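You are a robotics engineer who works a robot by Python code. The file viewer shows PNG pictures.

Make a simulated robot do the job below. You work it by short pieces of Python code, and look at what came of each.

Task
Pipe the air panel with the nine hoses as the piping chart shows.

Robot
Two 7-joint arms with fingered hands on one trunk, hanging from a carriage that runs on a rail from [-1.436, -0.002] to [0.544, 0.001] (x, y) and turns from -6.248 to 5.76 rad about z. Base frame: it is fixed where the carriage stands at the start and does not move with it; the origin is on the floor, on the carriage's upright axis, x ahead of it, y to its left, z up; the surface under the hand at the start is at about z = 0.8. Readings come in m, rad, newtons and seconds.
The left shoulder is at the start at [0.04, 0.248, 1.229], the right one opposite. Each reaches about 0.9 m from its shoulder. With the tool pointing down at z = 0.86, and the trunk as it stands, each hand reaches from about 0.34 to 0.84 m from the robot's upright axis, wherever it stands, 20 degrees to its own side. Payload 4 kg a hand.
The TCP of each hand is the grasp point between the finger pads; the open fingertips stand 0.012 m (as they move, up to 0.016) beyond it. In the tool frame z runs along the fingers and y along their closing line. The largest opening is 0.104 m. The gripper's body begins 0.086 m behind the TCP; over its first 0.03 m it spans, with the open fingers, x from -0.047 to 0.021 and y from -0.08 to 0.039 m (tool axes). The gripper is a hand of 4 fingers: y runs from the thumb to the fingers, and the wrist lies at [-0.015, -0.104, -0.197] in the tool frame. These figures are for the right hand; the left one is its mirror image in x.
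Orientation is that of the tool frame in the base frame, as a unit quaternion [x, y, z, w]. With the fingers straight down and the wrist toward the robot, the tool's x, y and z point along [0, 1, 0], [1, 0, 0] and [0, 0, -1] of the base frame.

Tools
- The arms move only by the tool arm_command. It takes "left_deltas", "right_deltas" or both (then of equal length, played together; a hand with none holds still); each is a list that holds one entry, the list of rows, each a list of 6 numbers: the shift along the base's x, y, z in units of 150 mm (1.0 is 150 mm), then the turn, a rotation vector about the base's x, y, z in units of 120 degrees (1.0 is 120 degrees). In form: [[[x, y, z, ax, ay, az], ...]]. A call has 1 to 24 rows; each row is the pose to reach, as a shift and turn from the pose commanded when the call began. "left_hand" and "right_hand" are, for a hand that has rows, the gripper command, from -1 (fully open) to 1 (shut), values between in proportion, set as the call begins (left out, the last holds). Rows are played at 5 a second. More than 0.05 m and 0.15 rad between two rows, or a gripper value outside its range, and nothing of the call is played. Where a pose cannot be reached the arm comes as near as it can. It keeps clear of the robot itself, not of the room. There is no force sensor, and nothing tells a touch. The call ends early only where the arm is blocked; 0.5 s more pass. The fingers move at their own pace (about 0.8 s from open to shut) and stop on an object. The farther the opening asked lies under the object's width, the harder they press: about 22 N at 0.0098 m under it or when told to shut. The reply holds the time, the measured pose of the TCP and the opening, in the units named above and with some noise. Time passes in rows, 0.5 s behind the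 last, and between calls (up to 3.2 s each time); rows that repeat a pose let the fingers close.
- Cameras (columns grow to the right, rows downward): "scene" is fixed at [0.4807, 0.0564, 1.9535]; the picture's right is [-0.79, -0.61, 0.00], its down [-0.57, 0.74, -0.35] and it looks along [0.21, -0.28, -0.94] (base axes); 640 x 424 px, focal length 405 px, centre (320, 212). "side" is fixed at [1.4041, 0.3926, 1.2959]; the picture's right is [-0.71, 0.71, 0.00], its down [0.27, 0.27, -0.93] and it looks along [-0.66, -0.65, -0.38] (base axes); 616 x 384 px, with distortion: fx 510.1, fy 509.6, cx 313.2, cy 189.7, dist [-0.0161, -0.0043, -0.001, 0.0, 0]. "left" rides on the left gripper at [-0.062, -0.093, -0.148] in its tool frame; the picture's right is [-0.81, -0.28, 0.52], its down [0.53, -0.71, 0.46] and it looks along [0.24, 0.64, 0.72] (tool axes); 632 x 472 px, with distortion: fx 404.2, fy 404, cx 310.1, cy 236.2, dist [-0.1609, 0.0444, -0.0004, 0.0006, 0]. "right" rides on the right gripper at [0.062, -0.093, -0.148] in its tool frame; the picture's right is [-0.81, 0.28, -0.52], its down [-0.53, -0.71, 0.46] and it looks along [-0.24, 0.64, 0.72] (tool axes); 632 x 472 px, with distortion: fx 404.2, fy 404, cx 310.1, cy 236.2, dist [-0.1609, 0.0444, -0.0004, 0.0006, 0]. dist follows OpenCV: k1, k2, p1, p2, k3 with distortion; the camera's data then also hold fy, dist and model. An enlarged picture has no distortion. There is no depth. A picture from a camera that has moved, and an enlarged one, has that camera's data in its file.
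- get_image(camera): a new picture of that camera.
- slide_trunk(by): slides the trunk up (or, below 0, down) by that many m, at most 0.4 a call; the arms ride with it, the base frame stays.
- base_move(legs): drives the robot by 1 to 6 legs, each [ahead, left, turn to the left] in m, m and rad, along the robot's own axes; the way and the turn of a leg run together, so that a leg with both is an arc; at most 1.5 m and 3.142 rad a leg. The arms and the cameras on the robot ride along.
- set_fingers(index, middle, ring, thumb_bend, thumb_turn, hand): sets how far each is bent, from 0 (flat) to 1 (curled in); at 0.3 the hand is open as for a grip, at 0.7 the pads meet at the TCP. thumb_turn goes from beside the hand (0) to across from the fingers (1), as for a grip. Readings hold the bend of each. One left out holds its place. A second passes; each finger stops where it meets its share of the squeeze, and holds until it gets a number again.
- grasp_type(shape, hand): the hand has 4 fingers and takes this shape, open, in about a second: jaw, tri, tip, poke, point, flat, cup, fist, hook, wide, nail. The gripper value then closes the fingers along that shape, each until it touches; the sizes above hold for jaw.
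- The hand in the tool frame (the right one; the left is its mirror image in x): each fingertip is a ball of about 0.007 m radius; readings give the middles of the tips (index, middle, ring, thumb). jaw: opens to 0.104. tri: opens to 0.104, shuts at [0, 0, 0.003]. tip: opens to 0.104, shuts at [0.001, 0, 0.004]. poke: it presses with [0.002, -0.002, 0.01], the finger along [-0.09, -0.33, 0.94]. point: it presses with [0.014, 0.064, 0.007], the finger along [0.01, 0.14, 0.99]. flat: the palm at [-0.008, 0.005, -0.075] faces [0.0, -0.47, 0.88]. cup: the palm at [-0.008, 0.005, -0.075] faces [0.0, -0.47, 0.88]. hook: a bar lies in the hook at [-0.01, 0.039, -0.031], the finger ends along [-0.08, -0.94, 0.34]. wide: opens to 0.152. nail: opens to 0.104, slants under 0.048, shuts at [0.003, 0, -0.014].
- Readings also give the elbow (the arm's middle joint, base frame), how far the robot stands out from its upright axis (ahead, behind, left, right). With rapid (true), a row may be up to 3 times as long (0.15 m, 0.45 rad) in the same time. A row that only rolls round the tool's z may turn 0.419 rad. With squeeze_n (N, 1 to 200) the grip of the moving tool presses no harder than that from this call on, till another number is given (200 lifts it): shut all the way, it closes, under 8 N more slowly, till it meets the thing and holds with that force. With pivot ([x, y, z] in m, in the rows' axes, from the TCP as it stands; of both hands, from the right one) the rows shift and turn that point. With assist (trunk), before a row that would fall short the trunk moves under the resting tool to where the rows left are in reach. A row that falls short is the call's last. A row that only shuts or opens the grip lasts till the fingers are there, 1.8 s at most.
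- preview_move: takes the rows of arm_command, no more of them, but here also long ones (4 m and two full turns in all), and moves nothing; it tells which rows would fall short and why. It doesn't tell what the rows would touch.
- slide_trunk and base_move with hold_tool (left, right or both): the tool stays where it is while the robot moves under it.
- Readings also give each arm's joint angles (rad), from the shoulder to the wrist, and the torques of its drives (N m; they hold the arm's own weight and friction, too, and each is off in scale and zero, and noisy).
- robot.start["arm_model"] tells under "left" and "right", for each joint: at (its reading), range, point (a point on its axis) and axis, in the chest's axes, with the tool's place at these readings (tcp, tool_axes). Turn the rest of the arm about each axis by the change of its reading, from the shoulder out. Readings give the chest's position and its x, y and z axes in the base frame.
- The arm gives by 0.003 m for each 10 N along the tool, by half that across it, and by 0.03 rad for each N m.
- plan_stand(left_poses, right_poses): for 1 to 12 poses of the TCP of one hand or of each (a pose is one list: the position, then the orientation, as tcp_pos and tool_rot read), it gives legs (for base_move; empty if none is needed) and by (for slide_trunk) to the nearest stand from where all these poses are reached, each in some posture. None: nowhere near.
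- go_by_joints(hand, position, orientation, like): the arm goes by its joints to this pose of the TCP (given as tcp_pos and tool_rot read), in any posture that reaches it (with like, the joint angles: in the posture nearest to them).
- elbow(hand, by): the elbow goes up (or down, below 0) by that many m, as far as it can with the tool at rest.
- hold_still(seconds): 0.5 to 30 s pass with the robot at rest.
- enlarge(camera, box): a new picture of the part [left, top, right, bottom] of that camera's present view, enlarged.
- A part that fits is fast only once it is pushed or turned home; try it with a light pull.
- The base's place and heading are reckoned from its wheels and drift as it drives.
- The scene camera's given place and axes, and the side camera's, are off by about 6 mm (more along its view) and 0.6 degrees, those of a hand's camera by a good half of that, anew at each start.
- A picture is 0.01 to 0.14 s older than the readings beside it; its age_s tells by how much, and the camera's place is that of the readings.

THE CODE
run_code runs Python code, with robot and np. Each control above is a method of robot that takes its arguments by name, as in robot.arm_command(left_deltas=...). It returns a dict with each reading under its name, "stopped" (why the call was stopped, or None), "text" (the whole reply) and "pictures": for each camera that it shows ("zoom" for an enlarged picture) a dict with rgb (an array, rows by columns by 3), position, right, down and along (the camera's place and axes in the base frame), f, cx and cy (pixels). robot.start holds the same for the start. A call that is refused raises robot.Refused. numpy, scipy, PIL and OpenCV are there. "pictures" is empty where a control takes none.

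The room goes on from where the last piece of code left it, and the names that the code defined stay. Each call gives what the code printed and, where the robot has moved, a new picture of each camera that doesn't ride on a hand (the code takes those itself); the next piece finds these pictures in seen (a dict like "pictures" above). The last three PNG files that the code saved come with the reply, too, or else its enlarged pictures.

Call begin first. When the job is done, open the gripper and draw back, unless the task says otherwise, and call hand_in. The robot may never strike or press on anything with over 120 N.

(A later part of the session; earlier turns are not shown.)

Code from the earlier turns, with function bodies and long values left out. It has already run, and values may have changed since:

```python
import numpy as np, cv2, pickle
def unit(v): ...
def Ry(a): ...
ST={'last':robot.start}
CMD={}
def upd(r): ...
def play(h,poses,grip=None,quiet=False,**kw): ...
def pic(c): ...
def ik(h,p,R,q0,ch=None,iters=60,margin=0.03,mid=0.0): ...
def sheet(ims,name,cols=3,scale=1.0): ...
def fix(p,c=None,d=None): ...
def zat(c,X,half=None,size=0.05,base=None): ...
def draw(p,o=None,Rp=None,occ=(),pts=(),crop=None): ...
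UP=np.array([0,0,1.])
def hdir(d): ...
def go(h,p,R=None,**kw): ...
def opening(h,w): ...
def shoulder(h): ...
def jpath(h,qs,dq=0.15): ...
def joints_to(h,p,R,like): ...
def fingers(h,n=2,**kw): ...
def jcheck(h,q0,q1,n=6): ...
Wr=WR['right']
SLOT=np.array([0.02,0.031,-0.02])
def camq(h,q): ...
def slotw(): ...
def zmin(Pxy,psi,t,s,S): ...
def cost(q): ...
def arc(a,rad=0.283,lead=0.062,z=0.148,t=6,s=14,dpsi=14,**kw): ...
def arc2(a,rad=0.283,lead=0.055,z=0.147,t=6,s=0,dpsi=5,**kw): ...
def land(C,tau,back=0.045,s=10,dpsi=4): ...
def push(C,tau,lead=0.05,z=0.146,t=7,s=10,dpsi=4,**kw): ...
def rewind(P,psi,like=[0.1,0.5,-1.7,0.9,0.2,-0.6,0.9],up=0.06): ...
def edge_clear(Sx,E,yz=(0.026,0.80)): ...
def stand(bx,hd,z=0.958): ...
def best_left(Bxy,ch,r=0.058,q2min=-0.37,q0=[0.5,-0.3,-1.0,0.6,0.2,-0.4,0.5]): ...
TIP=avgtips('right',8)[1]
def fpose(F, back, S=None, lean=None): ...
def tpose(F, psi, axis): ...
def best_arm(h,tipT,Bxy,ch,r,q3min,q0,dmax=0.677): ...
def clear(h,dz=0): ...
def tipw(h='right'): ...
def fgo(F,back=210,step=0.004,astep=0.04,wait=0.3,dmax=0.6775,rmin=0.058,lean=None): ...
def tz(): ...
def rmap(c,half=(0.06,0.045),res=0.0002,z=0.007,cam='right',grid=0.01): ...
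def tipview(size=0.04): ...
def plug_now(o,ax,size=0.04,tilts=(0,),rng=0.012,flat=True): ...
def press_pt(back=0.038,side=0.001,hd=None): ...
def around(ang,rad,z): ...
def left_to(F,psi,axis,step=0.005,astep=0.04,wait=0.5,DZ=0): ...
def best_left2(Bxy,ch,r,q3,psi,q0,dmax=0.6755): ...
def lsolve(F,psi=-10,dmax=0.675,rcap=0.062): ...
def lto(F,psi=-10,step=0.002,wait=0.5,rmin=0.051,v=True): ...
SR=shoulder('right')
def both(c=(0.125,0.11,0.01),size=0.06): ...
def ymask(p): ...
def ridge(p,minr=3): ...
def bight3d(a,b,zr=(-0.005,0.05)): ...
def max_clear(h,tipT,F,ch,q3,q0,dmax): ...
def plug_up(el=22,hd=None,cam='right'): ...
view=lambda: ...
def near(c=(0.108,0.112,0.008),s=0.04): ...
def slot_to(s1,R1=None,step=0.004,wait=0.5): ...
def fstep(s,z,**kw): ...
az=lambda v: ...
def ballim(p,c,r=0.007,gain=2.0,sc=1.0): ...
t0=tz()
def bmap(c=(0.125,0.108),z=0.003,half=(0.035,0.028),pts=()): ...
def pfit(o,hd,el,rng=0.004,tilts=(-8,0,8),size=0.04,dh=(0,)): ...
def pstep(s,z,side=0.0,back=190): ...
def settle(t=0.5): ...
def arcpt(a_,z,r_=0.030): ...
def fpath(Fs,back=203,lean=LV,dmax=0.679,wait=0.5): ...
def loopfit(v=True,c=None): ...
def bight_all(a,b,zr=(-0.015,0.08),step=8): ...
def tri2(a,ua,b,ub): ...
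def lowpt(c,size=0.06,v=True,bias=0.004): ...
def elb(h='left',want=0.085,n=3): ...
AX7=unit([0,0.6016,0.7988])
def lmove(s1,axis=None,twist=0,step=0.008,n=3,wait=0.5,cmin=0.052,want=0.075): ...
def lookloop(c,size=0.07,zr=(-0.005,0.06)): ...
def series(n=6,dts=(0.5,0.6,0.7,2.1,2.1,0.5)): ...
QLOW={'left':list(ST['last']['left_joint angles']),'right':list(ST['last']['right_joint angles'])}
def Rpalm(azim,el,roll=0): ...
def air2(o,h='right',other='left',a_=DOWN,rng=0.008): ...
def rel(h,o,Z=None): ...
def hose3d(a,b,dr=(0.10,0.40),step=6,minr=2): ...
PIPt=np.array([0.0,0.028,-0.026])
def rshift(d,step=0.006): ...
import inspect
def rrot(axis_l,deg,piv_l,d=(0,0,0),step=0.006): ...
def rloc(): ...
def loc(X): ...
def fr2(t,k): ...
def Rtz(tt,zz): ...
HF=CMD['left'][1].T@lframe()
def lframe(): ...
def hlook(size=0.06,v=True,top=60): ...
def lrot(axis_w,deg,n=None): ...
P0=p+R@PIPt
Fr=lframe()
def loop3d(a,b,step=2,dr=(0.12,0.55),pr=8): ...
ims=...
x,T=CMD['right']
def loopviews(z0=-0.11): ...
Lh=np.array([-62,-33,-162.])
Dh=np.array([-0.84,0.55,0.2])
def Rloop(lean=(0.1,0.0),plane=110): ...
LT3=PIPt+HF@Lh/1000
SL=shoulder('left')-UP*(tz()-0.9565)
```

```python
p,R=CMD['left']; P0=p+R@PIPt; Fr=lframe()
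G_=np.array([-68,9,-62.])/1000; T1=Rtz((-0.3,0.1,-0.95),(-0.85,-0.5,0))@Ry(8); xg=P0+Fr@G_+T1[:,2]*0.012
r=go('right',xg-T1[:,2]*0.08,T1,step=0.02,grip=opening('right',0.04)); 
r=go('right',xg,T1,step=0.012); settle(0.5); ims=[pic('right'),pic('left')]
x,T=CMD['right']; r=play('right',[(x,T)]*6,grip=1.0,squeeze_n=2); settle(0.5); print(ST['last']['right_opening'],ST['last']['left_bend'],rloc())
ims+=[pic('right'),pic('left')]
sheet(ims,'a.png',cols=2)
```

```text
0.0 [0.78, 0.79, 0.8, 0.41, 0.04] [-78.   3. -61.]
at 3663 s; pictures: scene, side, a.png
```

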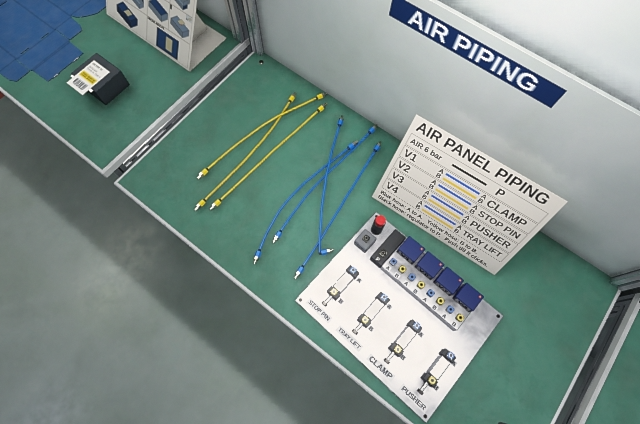

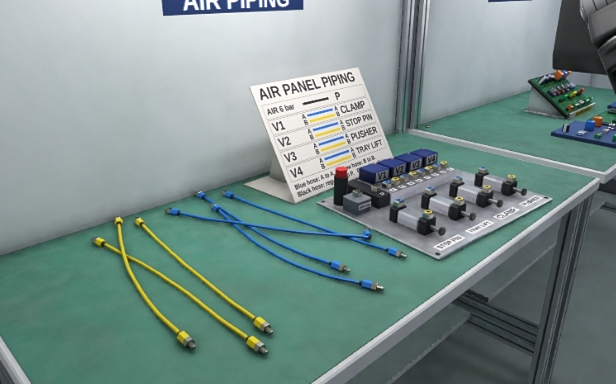

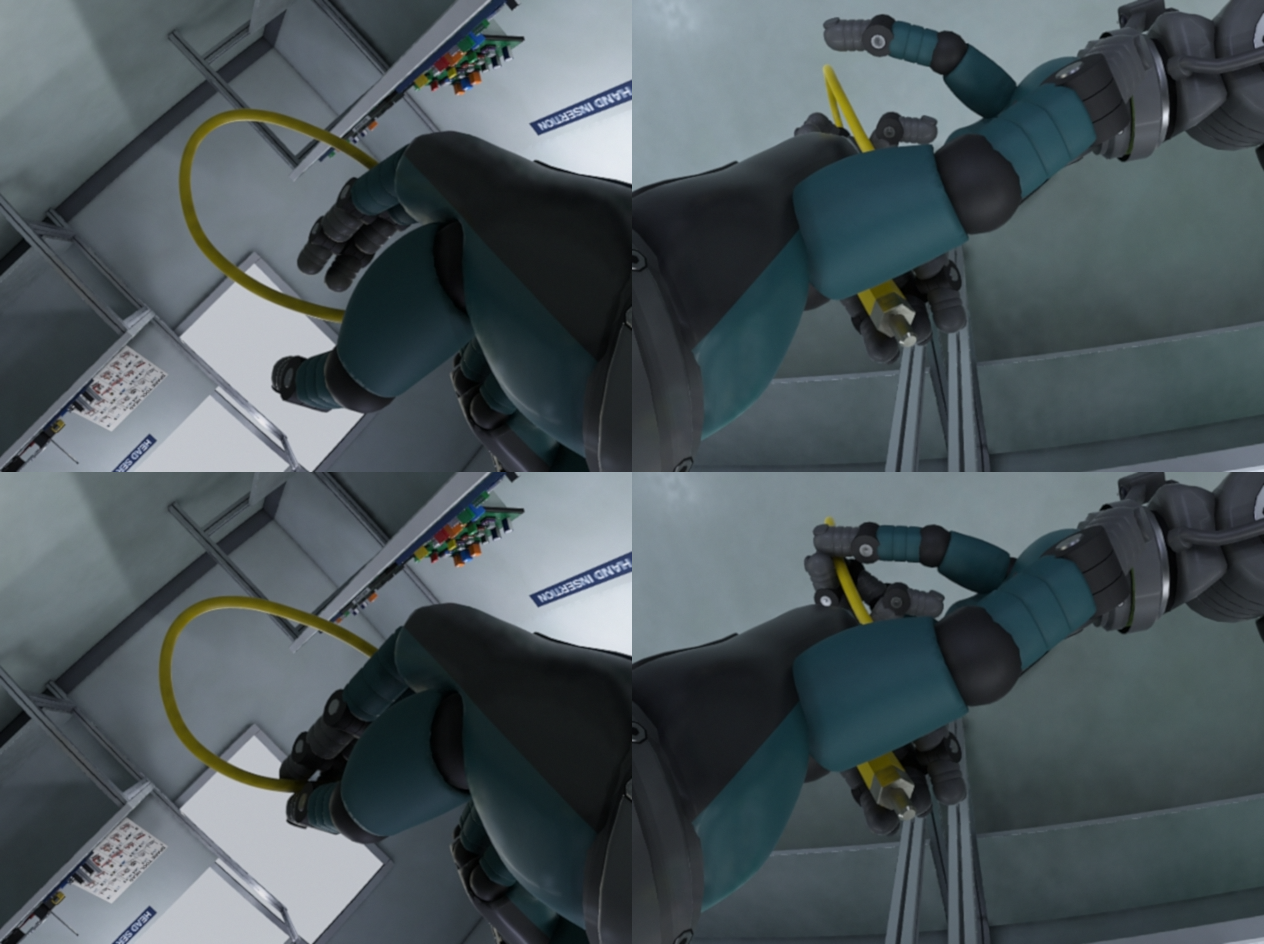

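```python
def rto(l,T=None,step=0.006):
    p,R=CMD['left']; r=go('right',p+R@PIPt+lframe()@(np.array(l)/1000),T,step=step,astep=0.05); return r
ims=[]
for l in [(-62,28,-66),(-30,42,-68),(5,40,-70),(30,25,-68)]:
    rto(l); settle(0.5); print(ST['last']['left_bend']); 
    if l[0] in(-30,30): ims+=[pic('right'),pic('left')]
sheet(ims,'a.png',cols=2)
```

```text
[0.78, 0.79, 0.8, 0.41, 0.04]
[0.78, 0.79, 0.8, 0.41, 0.04]
[0.78, 0.79, 0.8, 0.41, 0.04]
[0.78, 0.79, 0.8, 0.41, 0.04]
at 3671 s; pictures: scene, side, a.png
```

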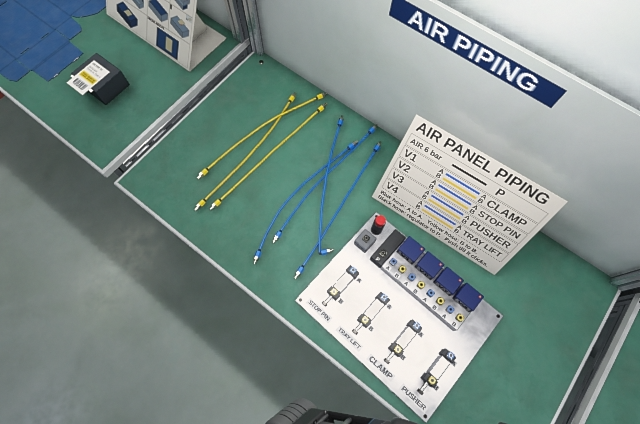

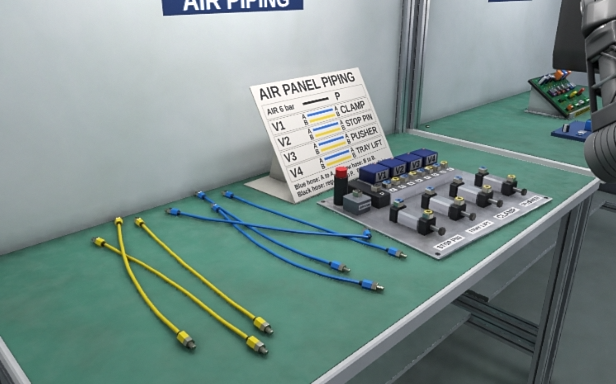

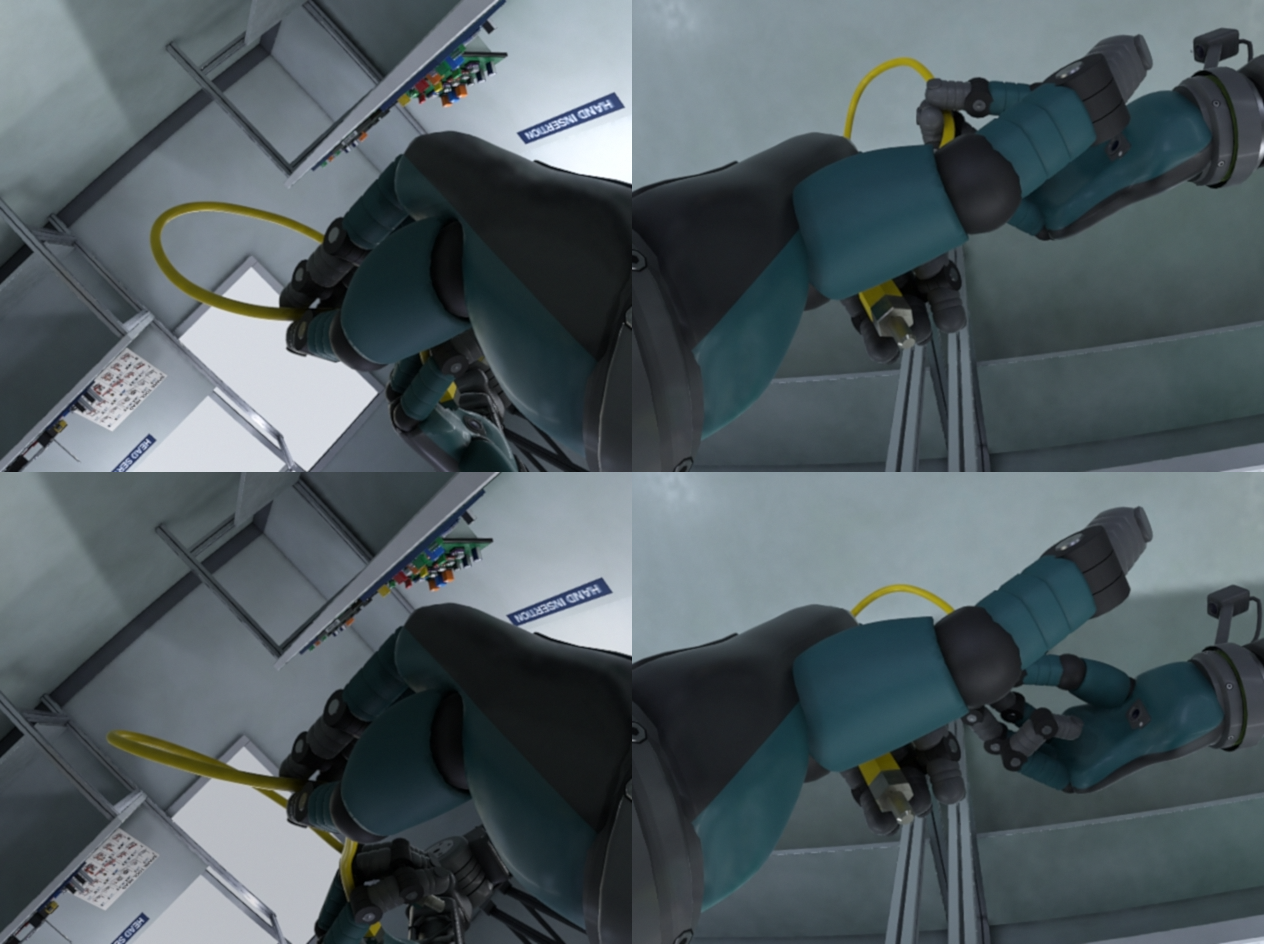

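```python
x,T=CMD['right']; r=play('right',[(x,T)]*5,grip=opening('right',0.06),squeeze_n=200)
r=go('right',x-T[:,2]*0.08,T,step=0.015); settle(1)
sheet(loopviews(),'a.png'); print(ST['last']['left_bend'])
```

```text
[[10, 47, -48], [-5, -36, -51], [12, 55, -55], [13, 58, -57], [-5, -38, -61], [-37, 37, -63], [-38, 37, -65], [16, 70, -68], [-6, -42, -71], [18, 77, -74], [-43, 36, -76], [-46, 33, -80], [21, 87, -83], [-6, -44, -87], [-50, 32, -90], [-51, 31, -94], [-52, 30, -98], [-54, 29, -101], [-9, -45, -105], [-55, 27, -108], [-11, -46, -112], [-57, 24, -116], [-58, 23, -119], [-58, 21, -124], [-16, -45, -128], [-17, -44, -132], [-60, 12, -136], [-21, -44, -139], [-22, -43, -142], [-58, 6, -144], [-136, -191, -146], [11, 88, -147], [-129, -182, -149], [6, 80, -150], [-28, -40, -151], [4, 76, -152], [-55, -4, -154], [-111, -142, -154], [-106, -134, -156], [-5, 59, -156], [-94, -111, -157], [-100, -123, -157], [-52, -6, -158], [-81, -83, -159], [-36, -33, -160], [-19, 35, -160], [-58, -29, -160], [-49, -11, -161], [-26, 20, -161], [-66, -51, -161], [-48, -18, -162], [-66, -57, -162], [-45, -11, -162], [-51, -23, -162], [-38, -10, -162], [-31, 12, -162], [-42, -6, -163], [-49, -32, -163], [-44, -12, -163], [-63, -55, -163], [-58, -42, -163], [-44, -29, -163], [-40, -2, -163], [-50, -29, -164], [-52, -36, -164]]
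[0.78, 0.8, 0.8, 0.41, 0.04]
at 3680 s; pictures: scene, side, a.png
```

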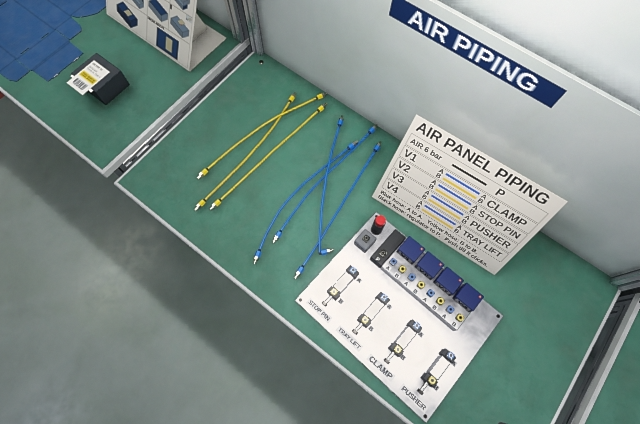

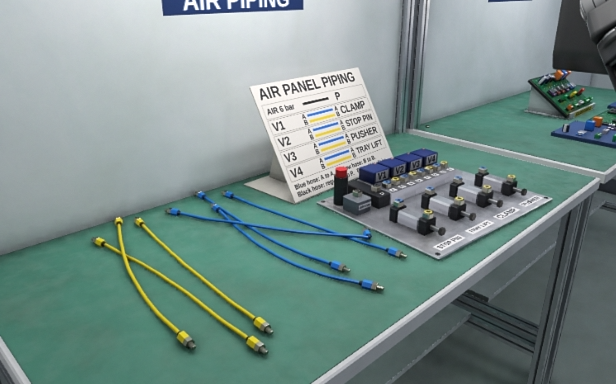

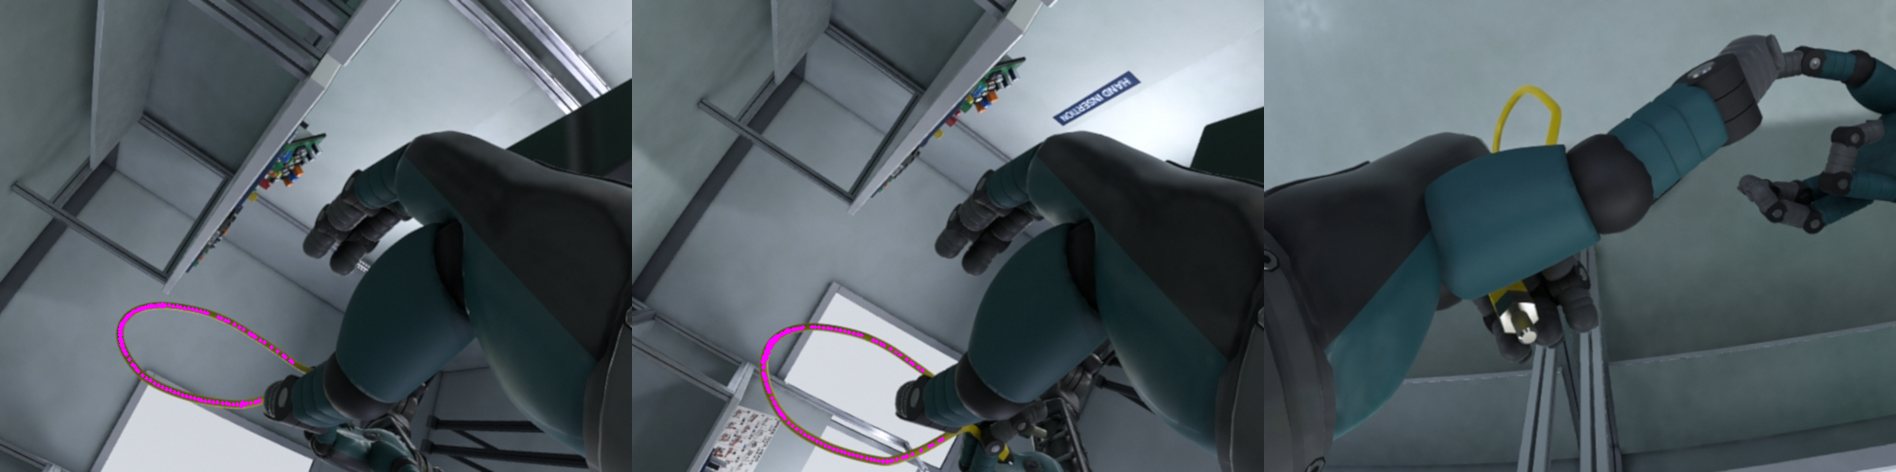

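```python
ims=[pic('left')]
lrot(lframe()[:,1],-24); print(np.round(CMD['left'][1]@AX7,2),ST['last']['left_bend']); settle(2)
ims.append(pic('left')); a=fix(pic('right')); b=fix(pic('left'))
X=loop3d(a,b,dr=(0.15,0.5)); L_=loc(X); print(L_[np.argsort(-L_[:,2])][::2].astype(int).tolist())
sheet(ims+[a],'a.png')
```

```text
[1.279, 0.391, -1.702, 1.276, -0.962, 1.524, -1.948]
[ 0.35 -0.66 -0.67] [0.78, 0.8, 0.8, 0.41, 0.04]
[[-27, 29, -40], [-28, 28, -42], [-29, 29, -43], [-29, 29, -43], [-30, 30, -44], [-30, 31, -44], [-31, 31, -45], [-29, 30, -46], [-31, 31, -47], [-33, 33, -49], [-35, 35, -52], [-37, 36, -55], [-53, 0, -57], [-40, 37, -59], [-41, 37, -61], [-41, 37, -62], [-42, 37, -63], [-57, 2, -65], [-44, 37, -65], [-45, 36, -67], [-46, 36, -69], [-58, 3, -70], [-48, 35, -72], [-60, 4, -73], [-49, 35, -74], [-51, 34, -76], [-52, 34, -77], [-52, 34, -79], [-52, 34, -80], [-54, 33, -82], [-63, 7, -83], [-55, 32, -84], [-56, 32, -86], [-56, 32, -87], [-64, 8, -89], [-58, 31, -90], [-65, 10, -92], [-60, 30, -93], [-60, 29, -94], [-61, 29, -97], [-62, 28, -99], [-67, 13, -101], [-64, 26, -103], [-67, 13, -104], [-64, 26, -105], [-65, 25, -107], [-68, 16, -109], [-68, 15, -111], [-66, 23, -111], [-67, 22, -112], [-68, 21, -114], [-69, 18, -114], [-69, 17, -115], [-69, 19, -117], [-69, 19, -118], [-68, 20, -119], [-69, 19, -121], [-68, 20, -123], [-69, 16, -123], [-69, 17, -124], [-70, 15, -126], [-18, 13, -127], [-70, 15, -127], [-70, 16, -128], [-68, 19, -129], [-70, 14, -129], [-70, 12, -130], [-69, 19, -130], [-68, 20, -131], [-68, 19, -132], [-21, 14, -132], [-70, 9, -133], [-67, 21, -134], [-23, 16, -137], [-25, 17, -139], [-25, 18, -141], [-69, 1, -142], [-65, 22, -142], [-65, 22, -143], [-27, 19, -143], [-69, -1, -144], [-65, 22, -144], [-69, -2, -145], [-64, 22, -145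], [-64, 22, -146], [-64, 22, -147], [-63, 22, -147], [-30, 22, -148], [-68, -7, -149], [-67, -10, -150], [-62, 23, -150], [-66, -11, -152], [-60, 23, -152], [-34, 25, -153], [-65, -14, -153], [-34, 25, -154], [-64, -15, -154], [-58, 23, -155], [-63, -19, -155], [-51, -32, -156], [-56, 24, -156], [-52, -31, -156], [-56, -27, -157], [-39, 26, -157], [-54, 24, -157], [-60, -23, -157], [-60, -24, -157], [-46, 25, -158], [-54, 24, -158], [-52, 24, -158], [-51, 24, -159], [-50, 25, -159]]
at 3686 s; pictures: scene, side, a.png
```

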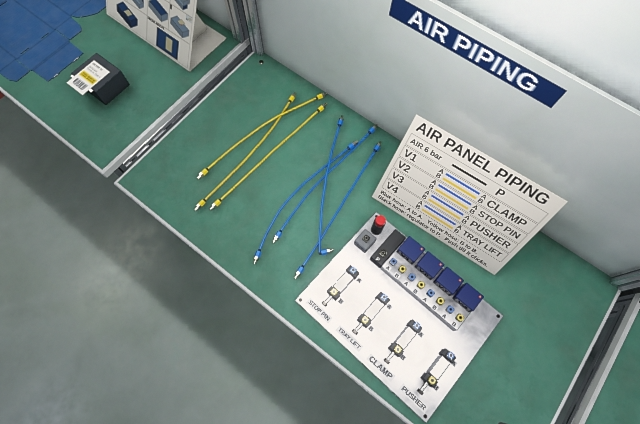

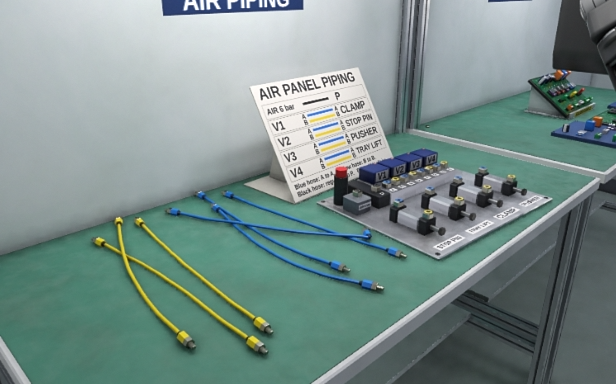

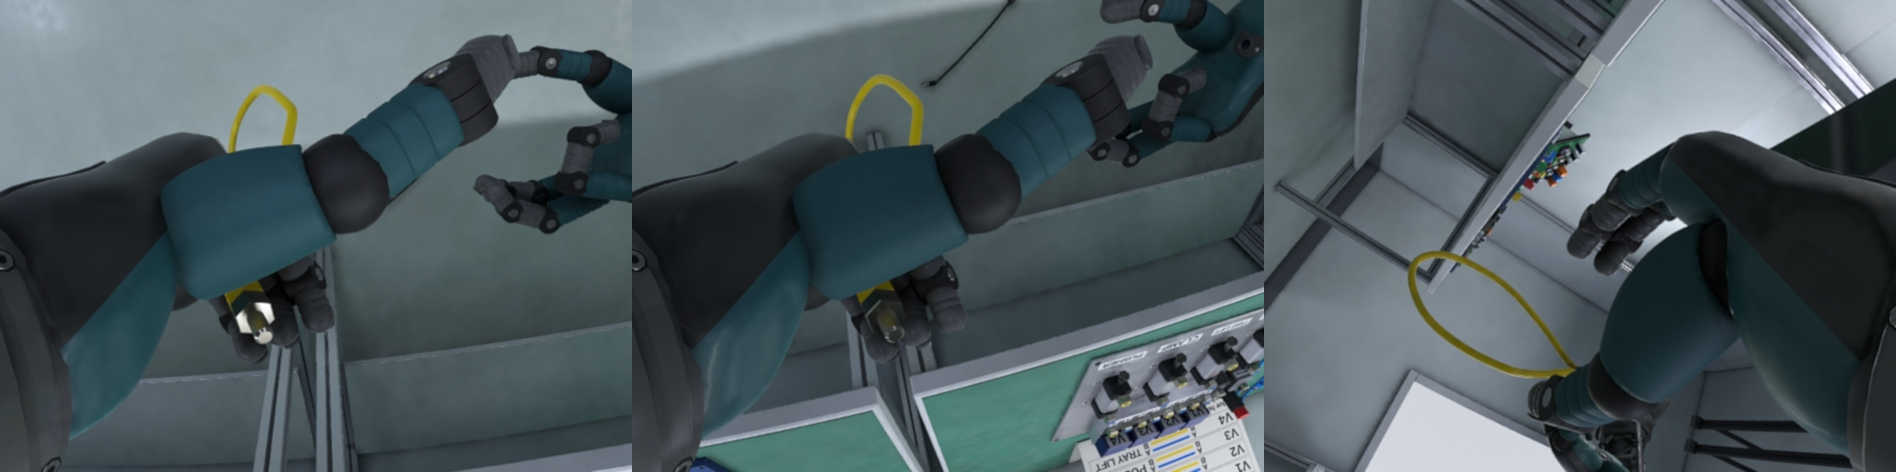

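```python
p,R=CMD['left']; P0=p+R@PIPt; Fr=lframe()
upd(robot.grasp_type(shape='jaw',hand='right'))
ax_=unit([-0.3,-0.08,-0.95]); T1=Rtz(ax_,(-0.82,-0.57,0)); C_=np.array([-46,-14,-118.])/1000; xg=P0+Fr@C_+T1[:,2]*0.008
print(np.round(T1.T@Fr,2))
r=go('right',xg-T1[:,2]*0.10,T1,step=0.02,grip=-1.0); settle(0.5); a=fix(pic('right'))
r=go('right',xg-T1[:,2]*0.03,T1,step=0.015); settle(0.5); b=fix(pic('right')); c=fix(pic('left'))
print(ST['last']['right_joint angles'],ST['last']['right_opening'])
pts=[P0+Fr@C_+T1[:,1]*s for s in (-0.052,0,0.052)]
sheet([draw(a,pts=pts),draw(b,pts=pts),draw(c,pts=pts)],'a.png')
```

```text
[[-0.3  -0.08 -0.95]
 [ 0.57 -0.82 -0.11]
 [-0.77 -0.57  0.29]]
[0.41, 0.564, -1.19, 1.26, -0.436, 1.045, -0.557] 0.1032
at 3691 s; pictures: scene, side, a.png
```

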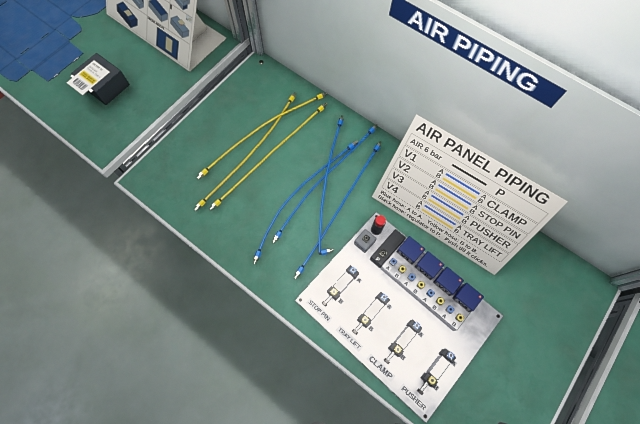

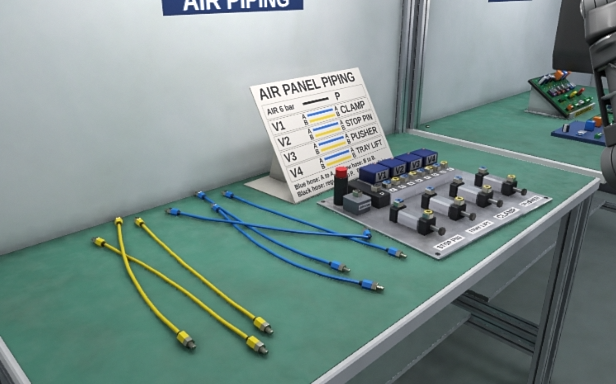

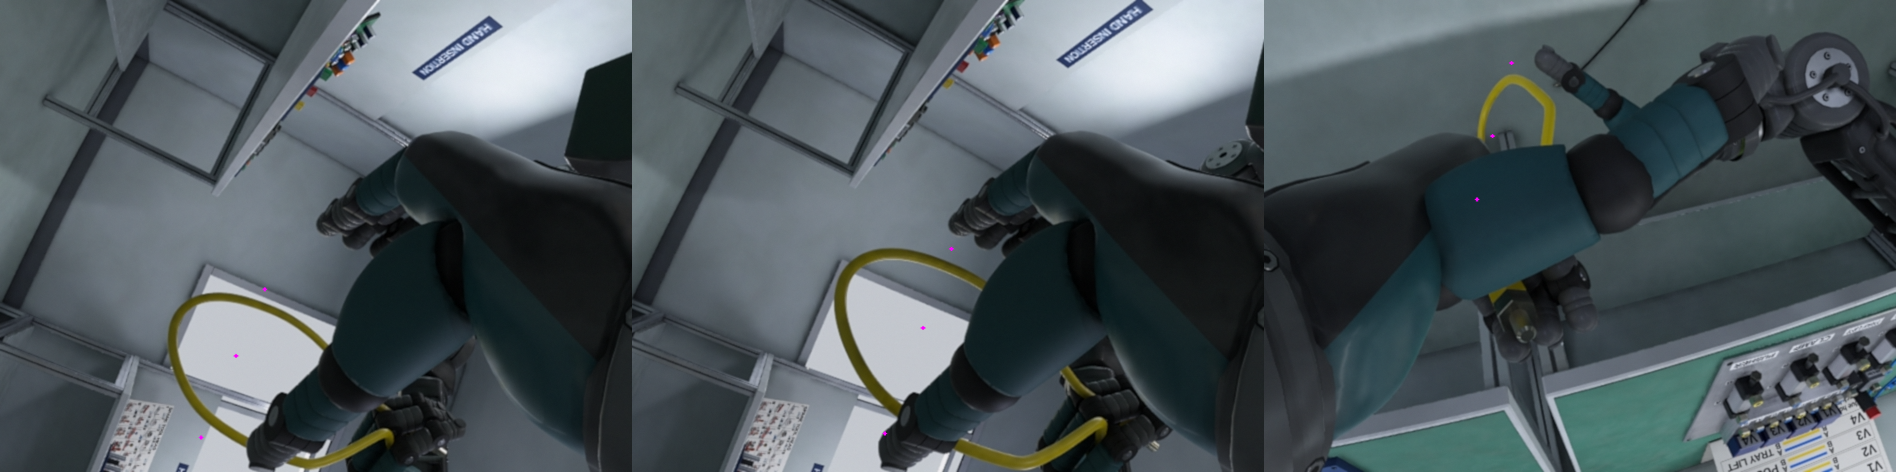

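```python
r=go('right',xg,T1,step=0.01); settle(0.5); ims=[pic('right')]
for w_,dd in ((0.07,0.0),(0.05,0.006),(0.032,0.012)):
    r=play('right',[(xg+T1[:,0]*dd,T1)]*4,grip=1-2*w_/0.104); settle(0.5); print(ST['last']['right_opening'],ST['last']['left_bend']); ims.append(pic('right'))
sheet(ims+[pic('left')],'a.png',cols=3)
```

```text
0.0342 [0.78, 0.8, 0.8, 0.41, 0.04]
0.0438 [0.78, 0.8, 0.8, 0.41, 0.04]
0.0189 [0.79, 0.8, 0.8, 0.41, 0.04]
at 3699 s; pictures: scene, side, a.png
```

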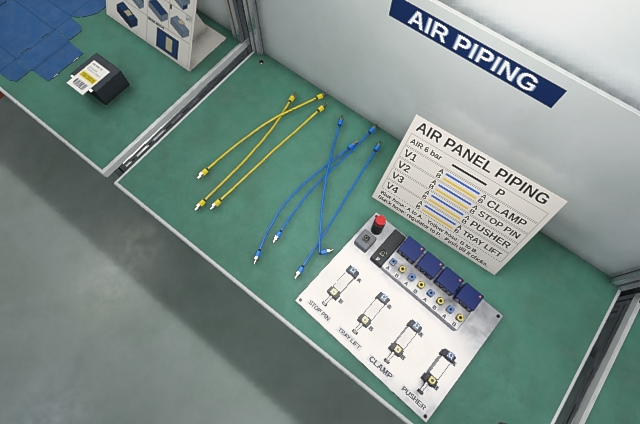

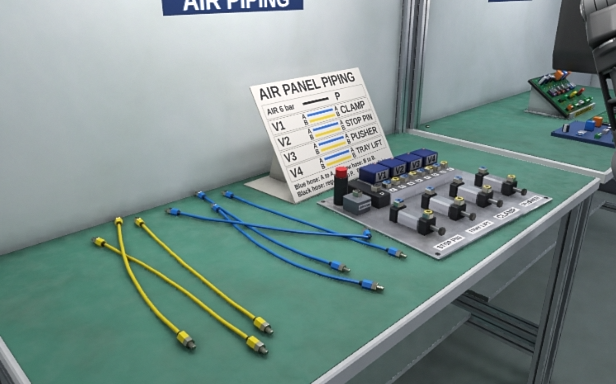

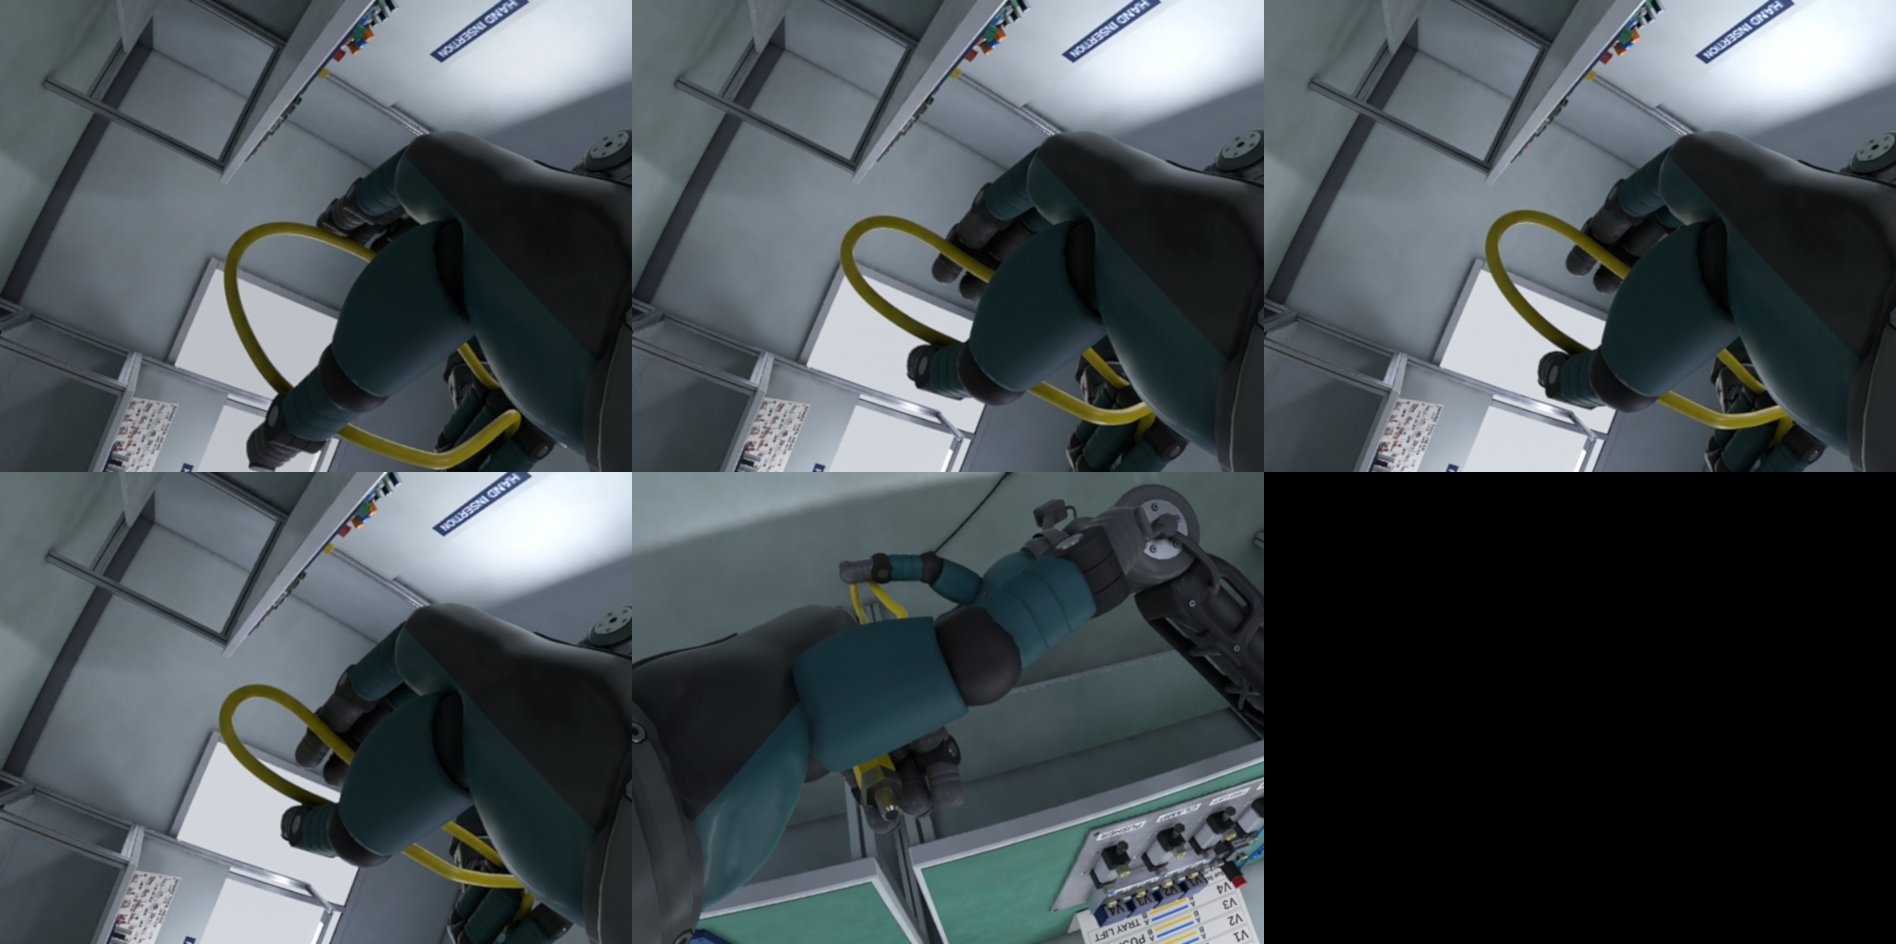

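```python
rrot((0,1,0),-30,(-5,0,0),d=(0,0,-3)); print(ST['last']['left_bend'],rloc(),ST['last']['right_joint angles']); ims=[pic('right'),pic('left')]
x,T=CMD['right']; r=play('right',[(x,T)]*5,grip=-1.0); settle(0.5)
r=go('right',x-T[:,2]*0.05,T,step=0.012); settle(1); a=fix(pic('right'))
r=go('right',x-T[:,2]*0.07+T[:,1]*0.07,T,step=0.02); settle(1); b=fix(pic('right'))
X=loop3d(a,b); L_=loc(X); print(L_[np.argsort(-L_[:,2])][::5].astype(int).tolist()); print(ST['last']['left_bend'])
sheet(ims+[draw(a,pts=list(X[::2])),draw(b,pts=list(X[::2])),pic('left')],'a.png')
```

```text
[0.78, 0.8, 0.8, 0.41, 0.04] [  15.  -20. -138.] [0.508, 0.742, -1.374, 1.576, -0.457, 0.77, 0.024]
[[-17, -45, -124], [-15, -42, -129], [-247, -212, -133], [-17, -42, -136], [-18, -42, -140], [-17, -41, -142], [-17, -41, -143], [-18, -41, -145], [-201, -174, -146], [-21, -42, -148], [-174, -151, -152], [-23, -42, -154], [-164, -145, -156], [-147, -130, -158], [-29, -45, -160], [-35, -48, -163], [189, -176, -169]]
[0.78, 0.8, 0.8, 0.41, 0.04]
at 3714 s; pictures: scene, side, a.png
```

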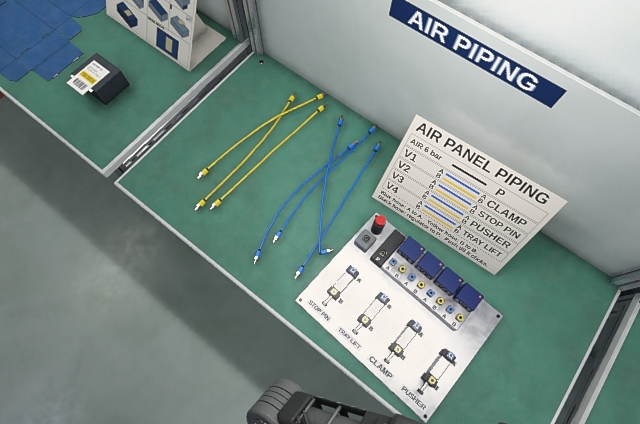

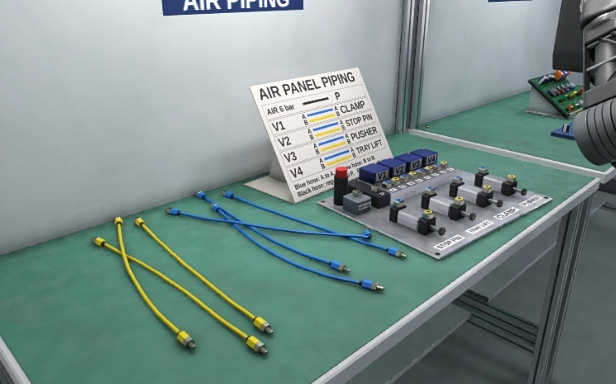

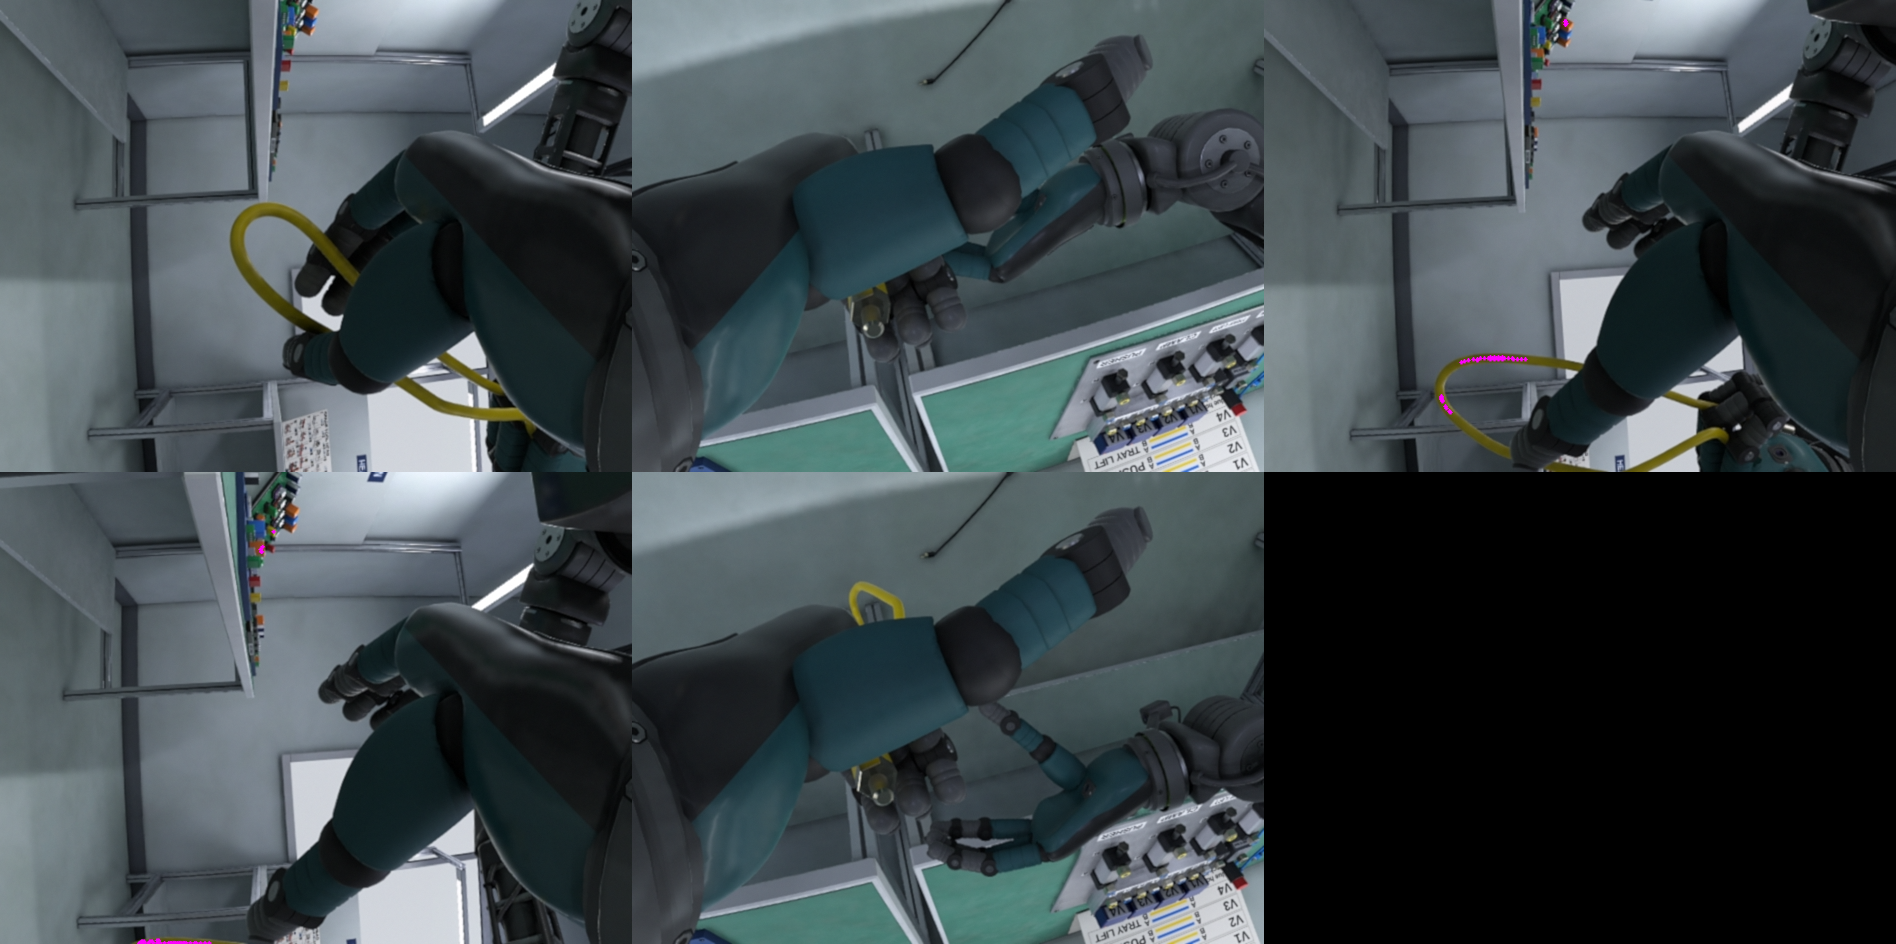

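```python
def loopviews(c=(-30,-10,-125)):
    p,R=CMD['left']; C0=p+R@PIPt+lframe()@np.array(c)/1000; V=[]
    for zz in [(-0.95,-0.3,0.3),(-0.72,-0.7,0.3)]:
        T=Rtz((-0.3,-0.08,-0.95),zz); r=go('right',C0-T[:,2]*0.075+T[:,1]*-0.025-T[:,0]*0.045,T,step=0.03); settle(1); V.append(fix(pic('right')))
    X=loop3d(V[0],V[1],dr=(0.15,0.4)); L_=loc(X); print(L_[np.argsort(-L_[:,2])][::5].astype(int).tolist())
    return [draw(V[0],pts=list(X[::2])),draw(V[1],pts=list(X[::2])),pic('left')]
sheet(loopviews(),'a.png')
```

```text
[[-50, -94, 34], [-45, -87, 28], [-7, -32, -25], [-6, -32, -32], [-20, 6, -35], [-22, 6, -37], [-6, -33, -38], [-6, -32, -40], [-22, 10, -41], [-27, 8, -45], [-29, 10, -49], [-29, 11, -50], [-32, 11, -53], [-34, 11, -55], [-34, 12, -57], [-5, -34, -61], [-39, 13, -66], [-5, -35, -71], [-5, -37, -73], [-5, -37, -75], [-5, -37, -78], [-5, -37, -81], [-5, -37, -84], [-5, -37, -87], [-50, 3, -89], [-51, 2, -92], [-7, -39, -96], [-53, 0, -98], [-8, -40, -102], [-8, -40, -105], [-57, -6, -111], [-58, -6, -113], [-10, -40, -116], [-13, -43, -123], [-61, -12, -127], [-15, -43, -130], [-62, -15, -132], [-16, -43, -136], [-19, -44, -142], [-62, -21, -146], [-21, -45, -148], [-22, -45, -150], [-95, -121, -152], [-24, -44, -155], [-26, -44, -158], [-28, -45, -160], [-78, -89, -162], [-77, -86, -164], [-74, -78, -165], [-58, -37, -166], [-36, -47, -167], [-53, -31, -168], [-56, -59, -169], [-54, -34, -169], [-40, -45, -170], [-56, -53, -170], [-52, -38, -171], [-53, -51, -171], [-58, -52, -171], [-41, -44, -171], [-21, 10, -171], [-45, -28, -172], [-51, -39, -172], [-32, -8, -173], [-29, -4, -173]]
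at 3719 s; pictures: scene, side, a.png
```

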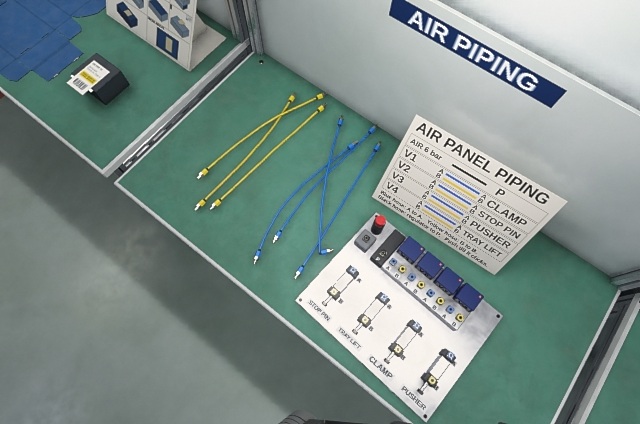

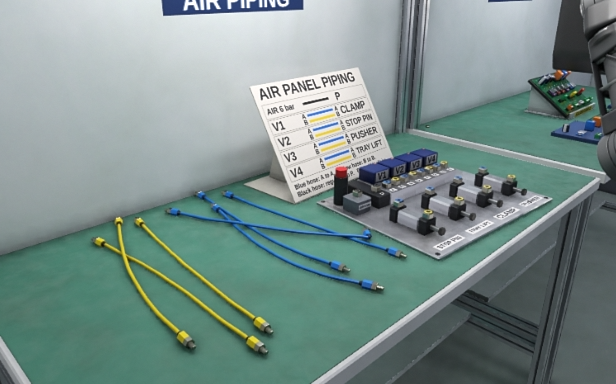

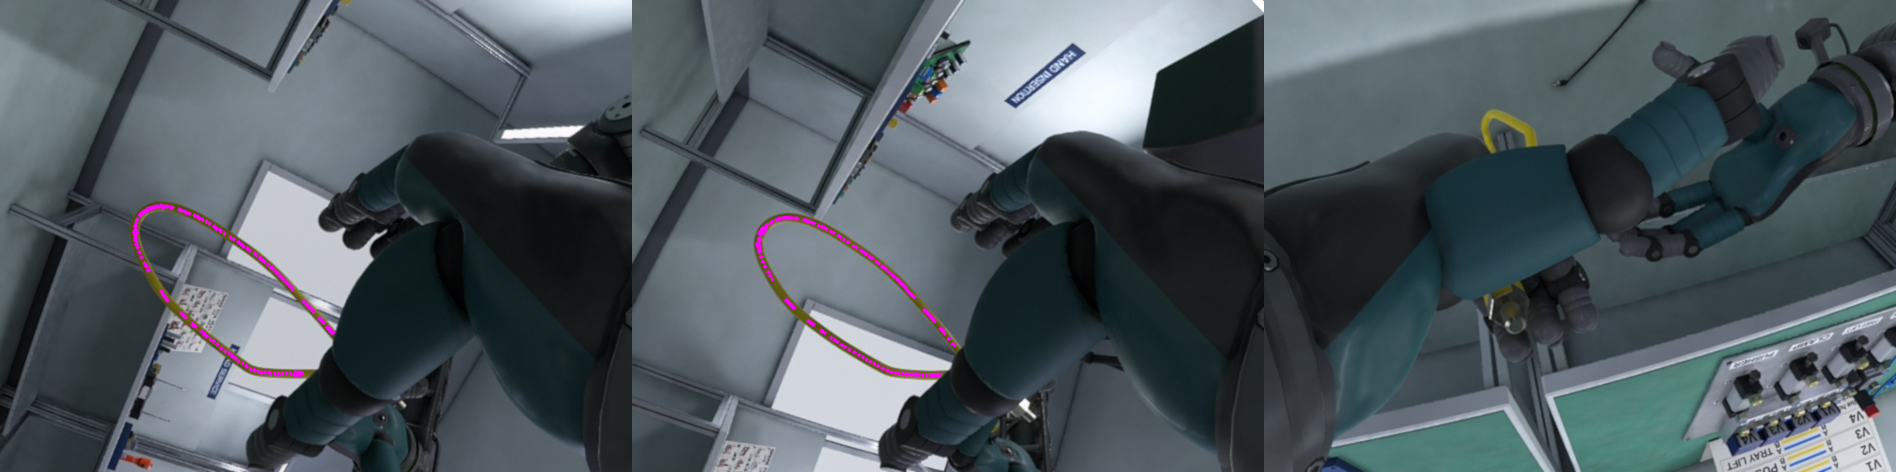

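```python
Lh=np.array([-47,-42,-171.]); Dh=np.array([-0.86,0.51,0.1]); LT3=PIPt+HF@Lh/1000
dz=tz()-0.9565; print(shoulder('right'),SR,dz)
x,T=CMD['right']; r=go('right',x+np.array([0.10,0.0,-0.05]),T,step=0.03)
pR,RR,d=fpose(np.array([0.20,0.24,0.12+dz]),203,SR+UP*dz,[0,-0.1,0]); q,e=ik('right',pR,RR,QLOW['right']); print(np.round(q,2),e,d,ST['last']['right_joint angles'])
jcheck('right',ST['last']['right_joint angles'],q)
```

```text
[0.2327 0.0561 1.2612] [0.2332 0.0563 0.958 ] 0.30399999999999994
[ 0.53  0.58 -2.02  1.25  0.18 -0.77 -0.12] 3.280117932099767e-05 0.5856387478105997 [0.428, 0.735, -1.143, 1.038, -0.435, 1.529, -0.616]
[0.13 0.4  0.78] elb [0.42 0.19 1.03] wr [0.35 0.43 0.78]
[0.09 0.41 0.69] elb [0.41 0.19 1.02] wr [0.3  0.4  0.76]
[0.09 0.41 0.61] elb [0.4  0.19 1.02] wr [0.27 0.35 0.74]
[0.13 0.37 0.54] elb [0.39 0.2  1.01] wr [0.24 0.31 0.72]
[0.2  0.32 0.49] elb [0.39 0.2  1.01] wr [0.22 0.26 0.71]
[0.28 0.26 0.49] elb [0.38 0.2  1.01] wr [0.21 0.21 0.7 ]
at 3720 s; pictures: scene, side
```

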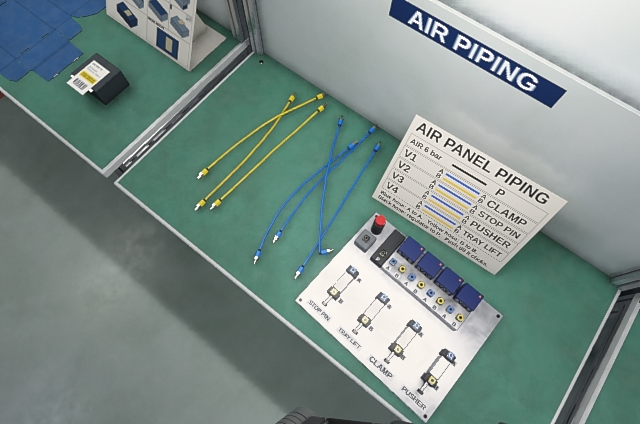

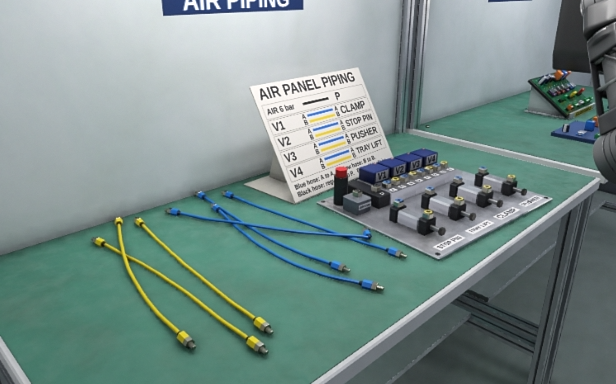

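```python
x,T=CMD['right']; r=go('right',x+np.array([0.08,-0.04,-0.08]),T,step=0.03); print(ST['last']['right_joint angles'])
pR,RR,d=fpose(np.array([0.24,0.27,0.14+dz]),203,SR+UP*dz,[0,-0.1,0]); q,e=ik('right',pR,RR,[0.5,0.58,-2.02,1.25,0.18,-0.77,-0.12])
r=joints_to('right',pR,RR,q); print(r['right_joint angles'],r['stopped'],tz())
fingers('right',3,index=0.8,middle=0.0,ring=0.8,thumb_bend=0.3,thumb_turn=1.0); print(ST['last']['right_bend'],ST['last']['right_fingertips'],TIP,ST['last']['left_bend'])
sheet([pic('right'),pic('left')],'a.png')
```

```text
[0.475, 0.426, -1.192, 0.208, -0.524, 1.963, -0.937]
[0.534, 0.688, -1.941, 1.326, 0.147, -0.815, -0.185] None 1.2605
[0.8, 0.0, 0.8, 0.34, 0.97] [[0.0054, -0.0116, -0.0146], [-0.0115, 0.1056, -0.0198], [-0.0253, -0.0117, -0.0196], [0.0, -0.06, 0.0016]] [-0.011   0.1058 -0.0202] [0.78, 0.8, 0.8, 0.41, 0.04]
at 3730 s; pictures: scene, side, a.png
```

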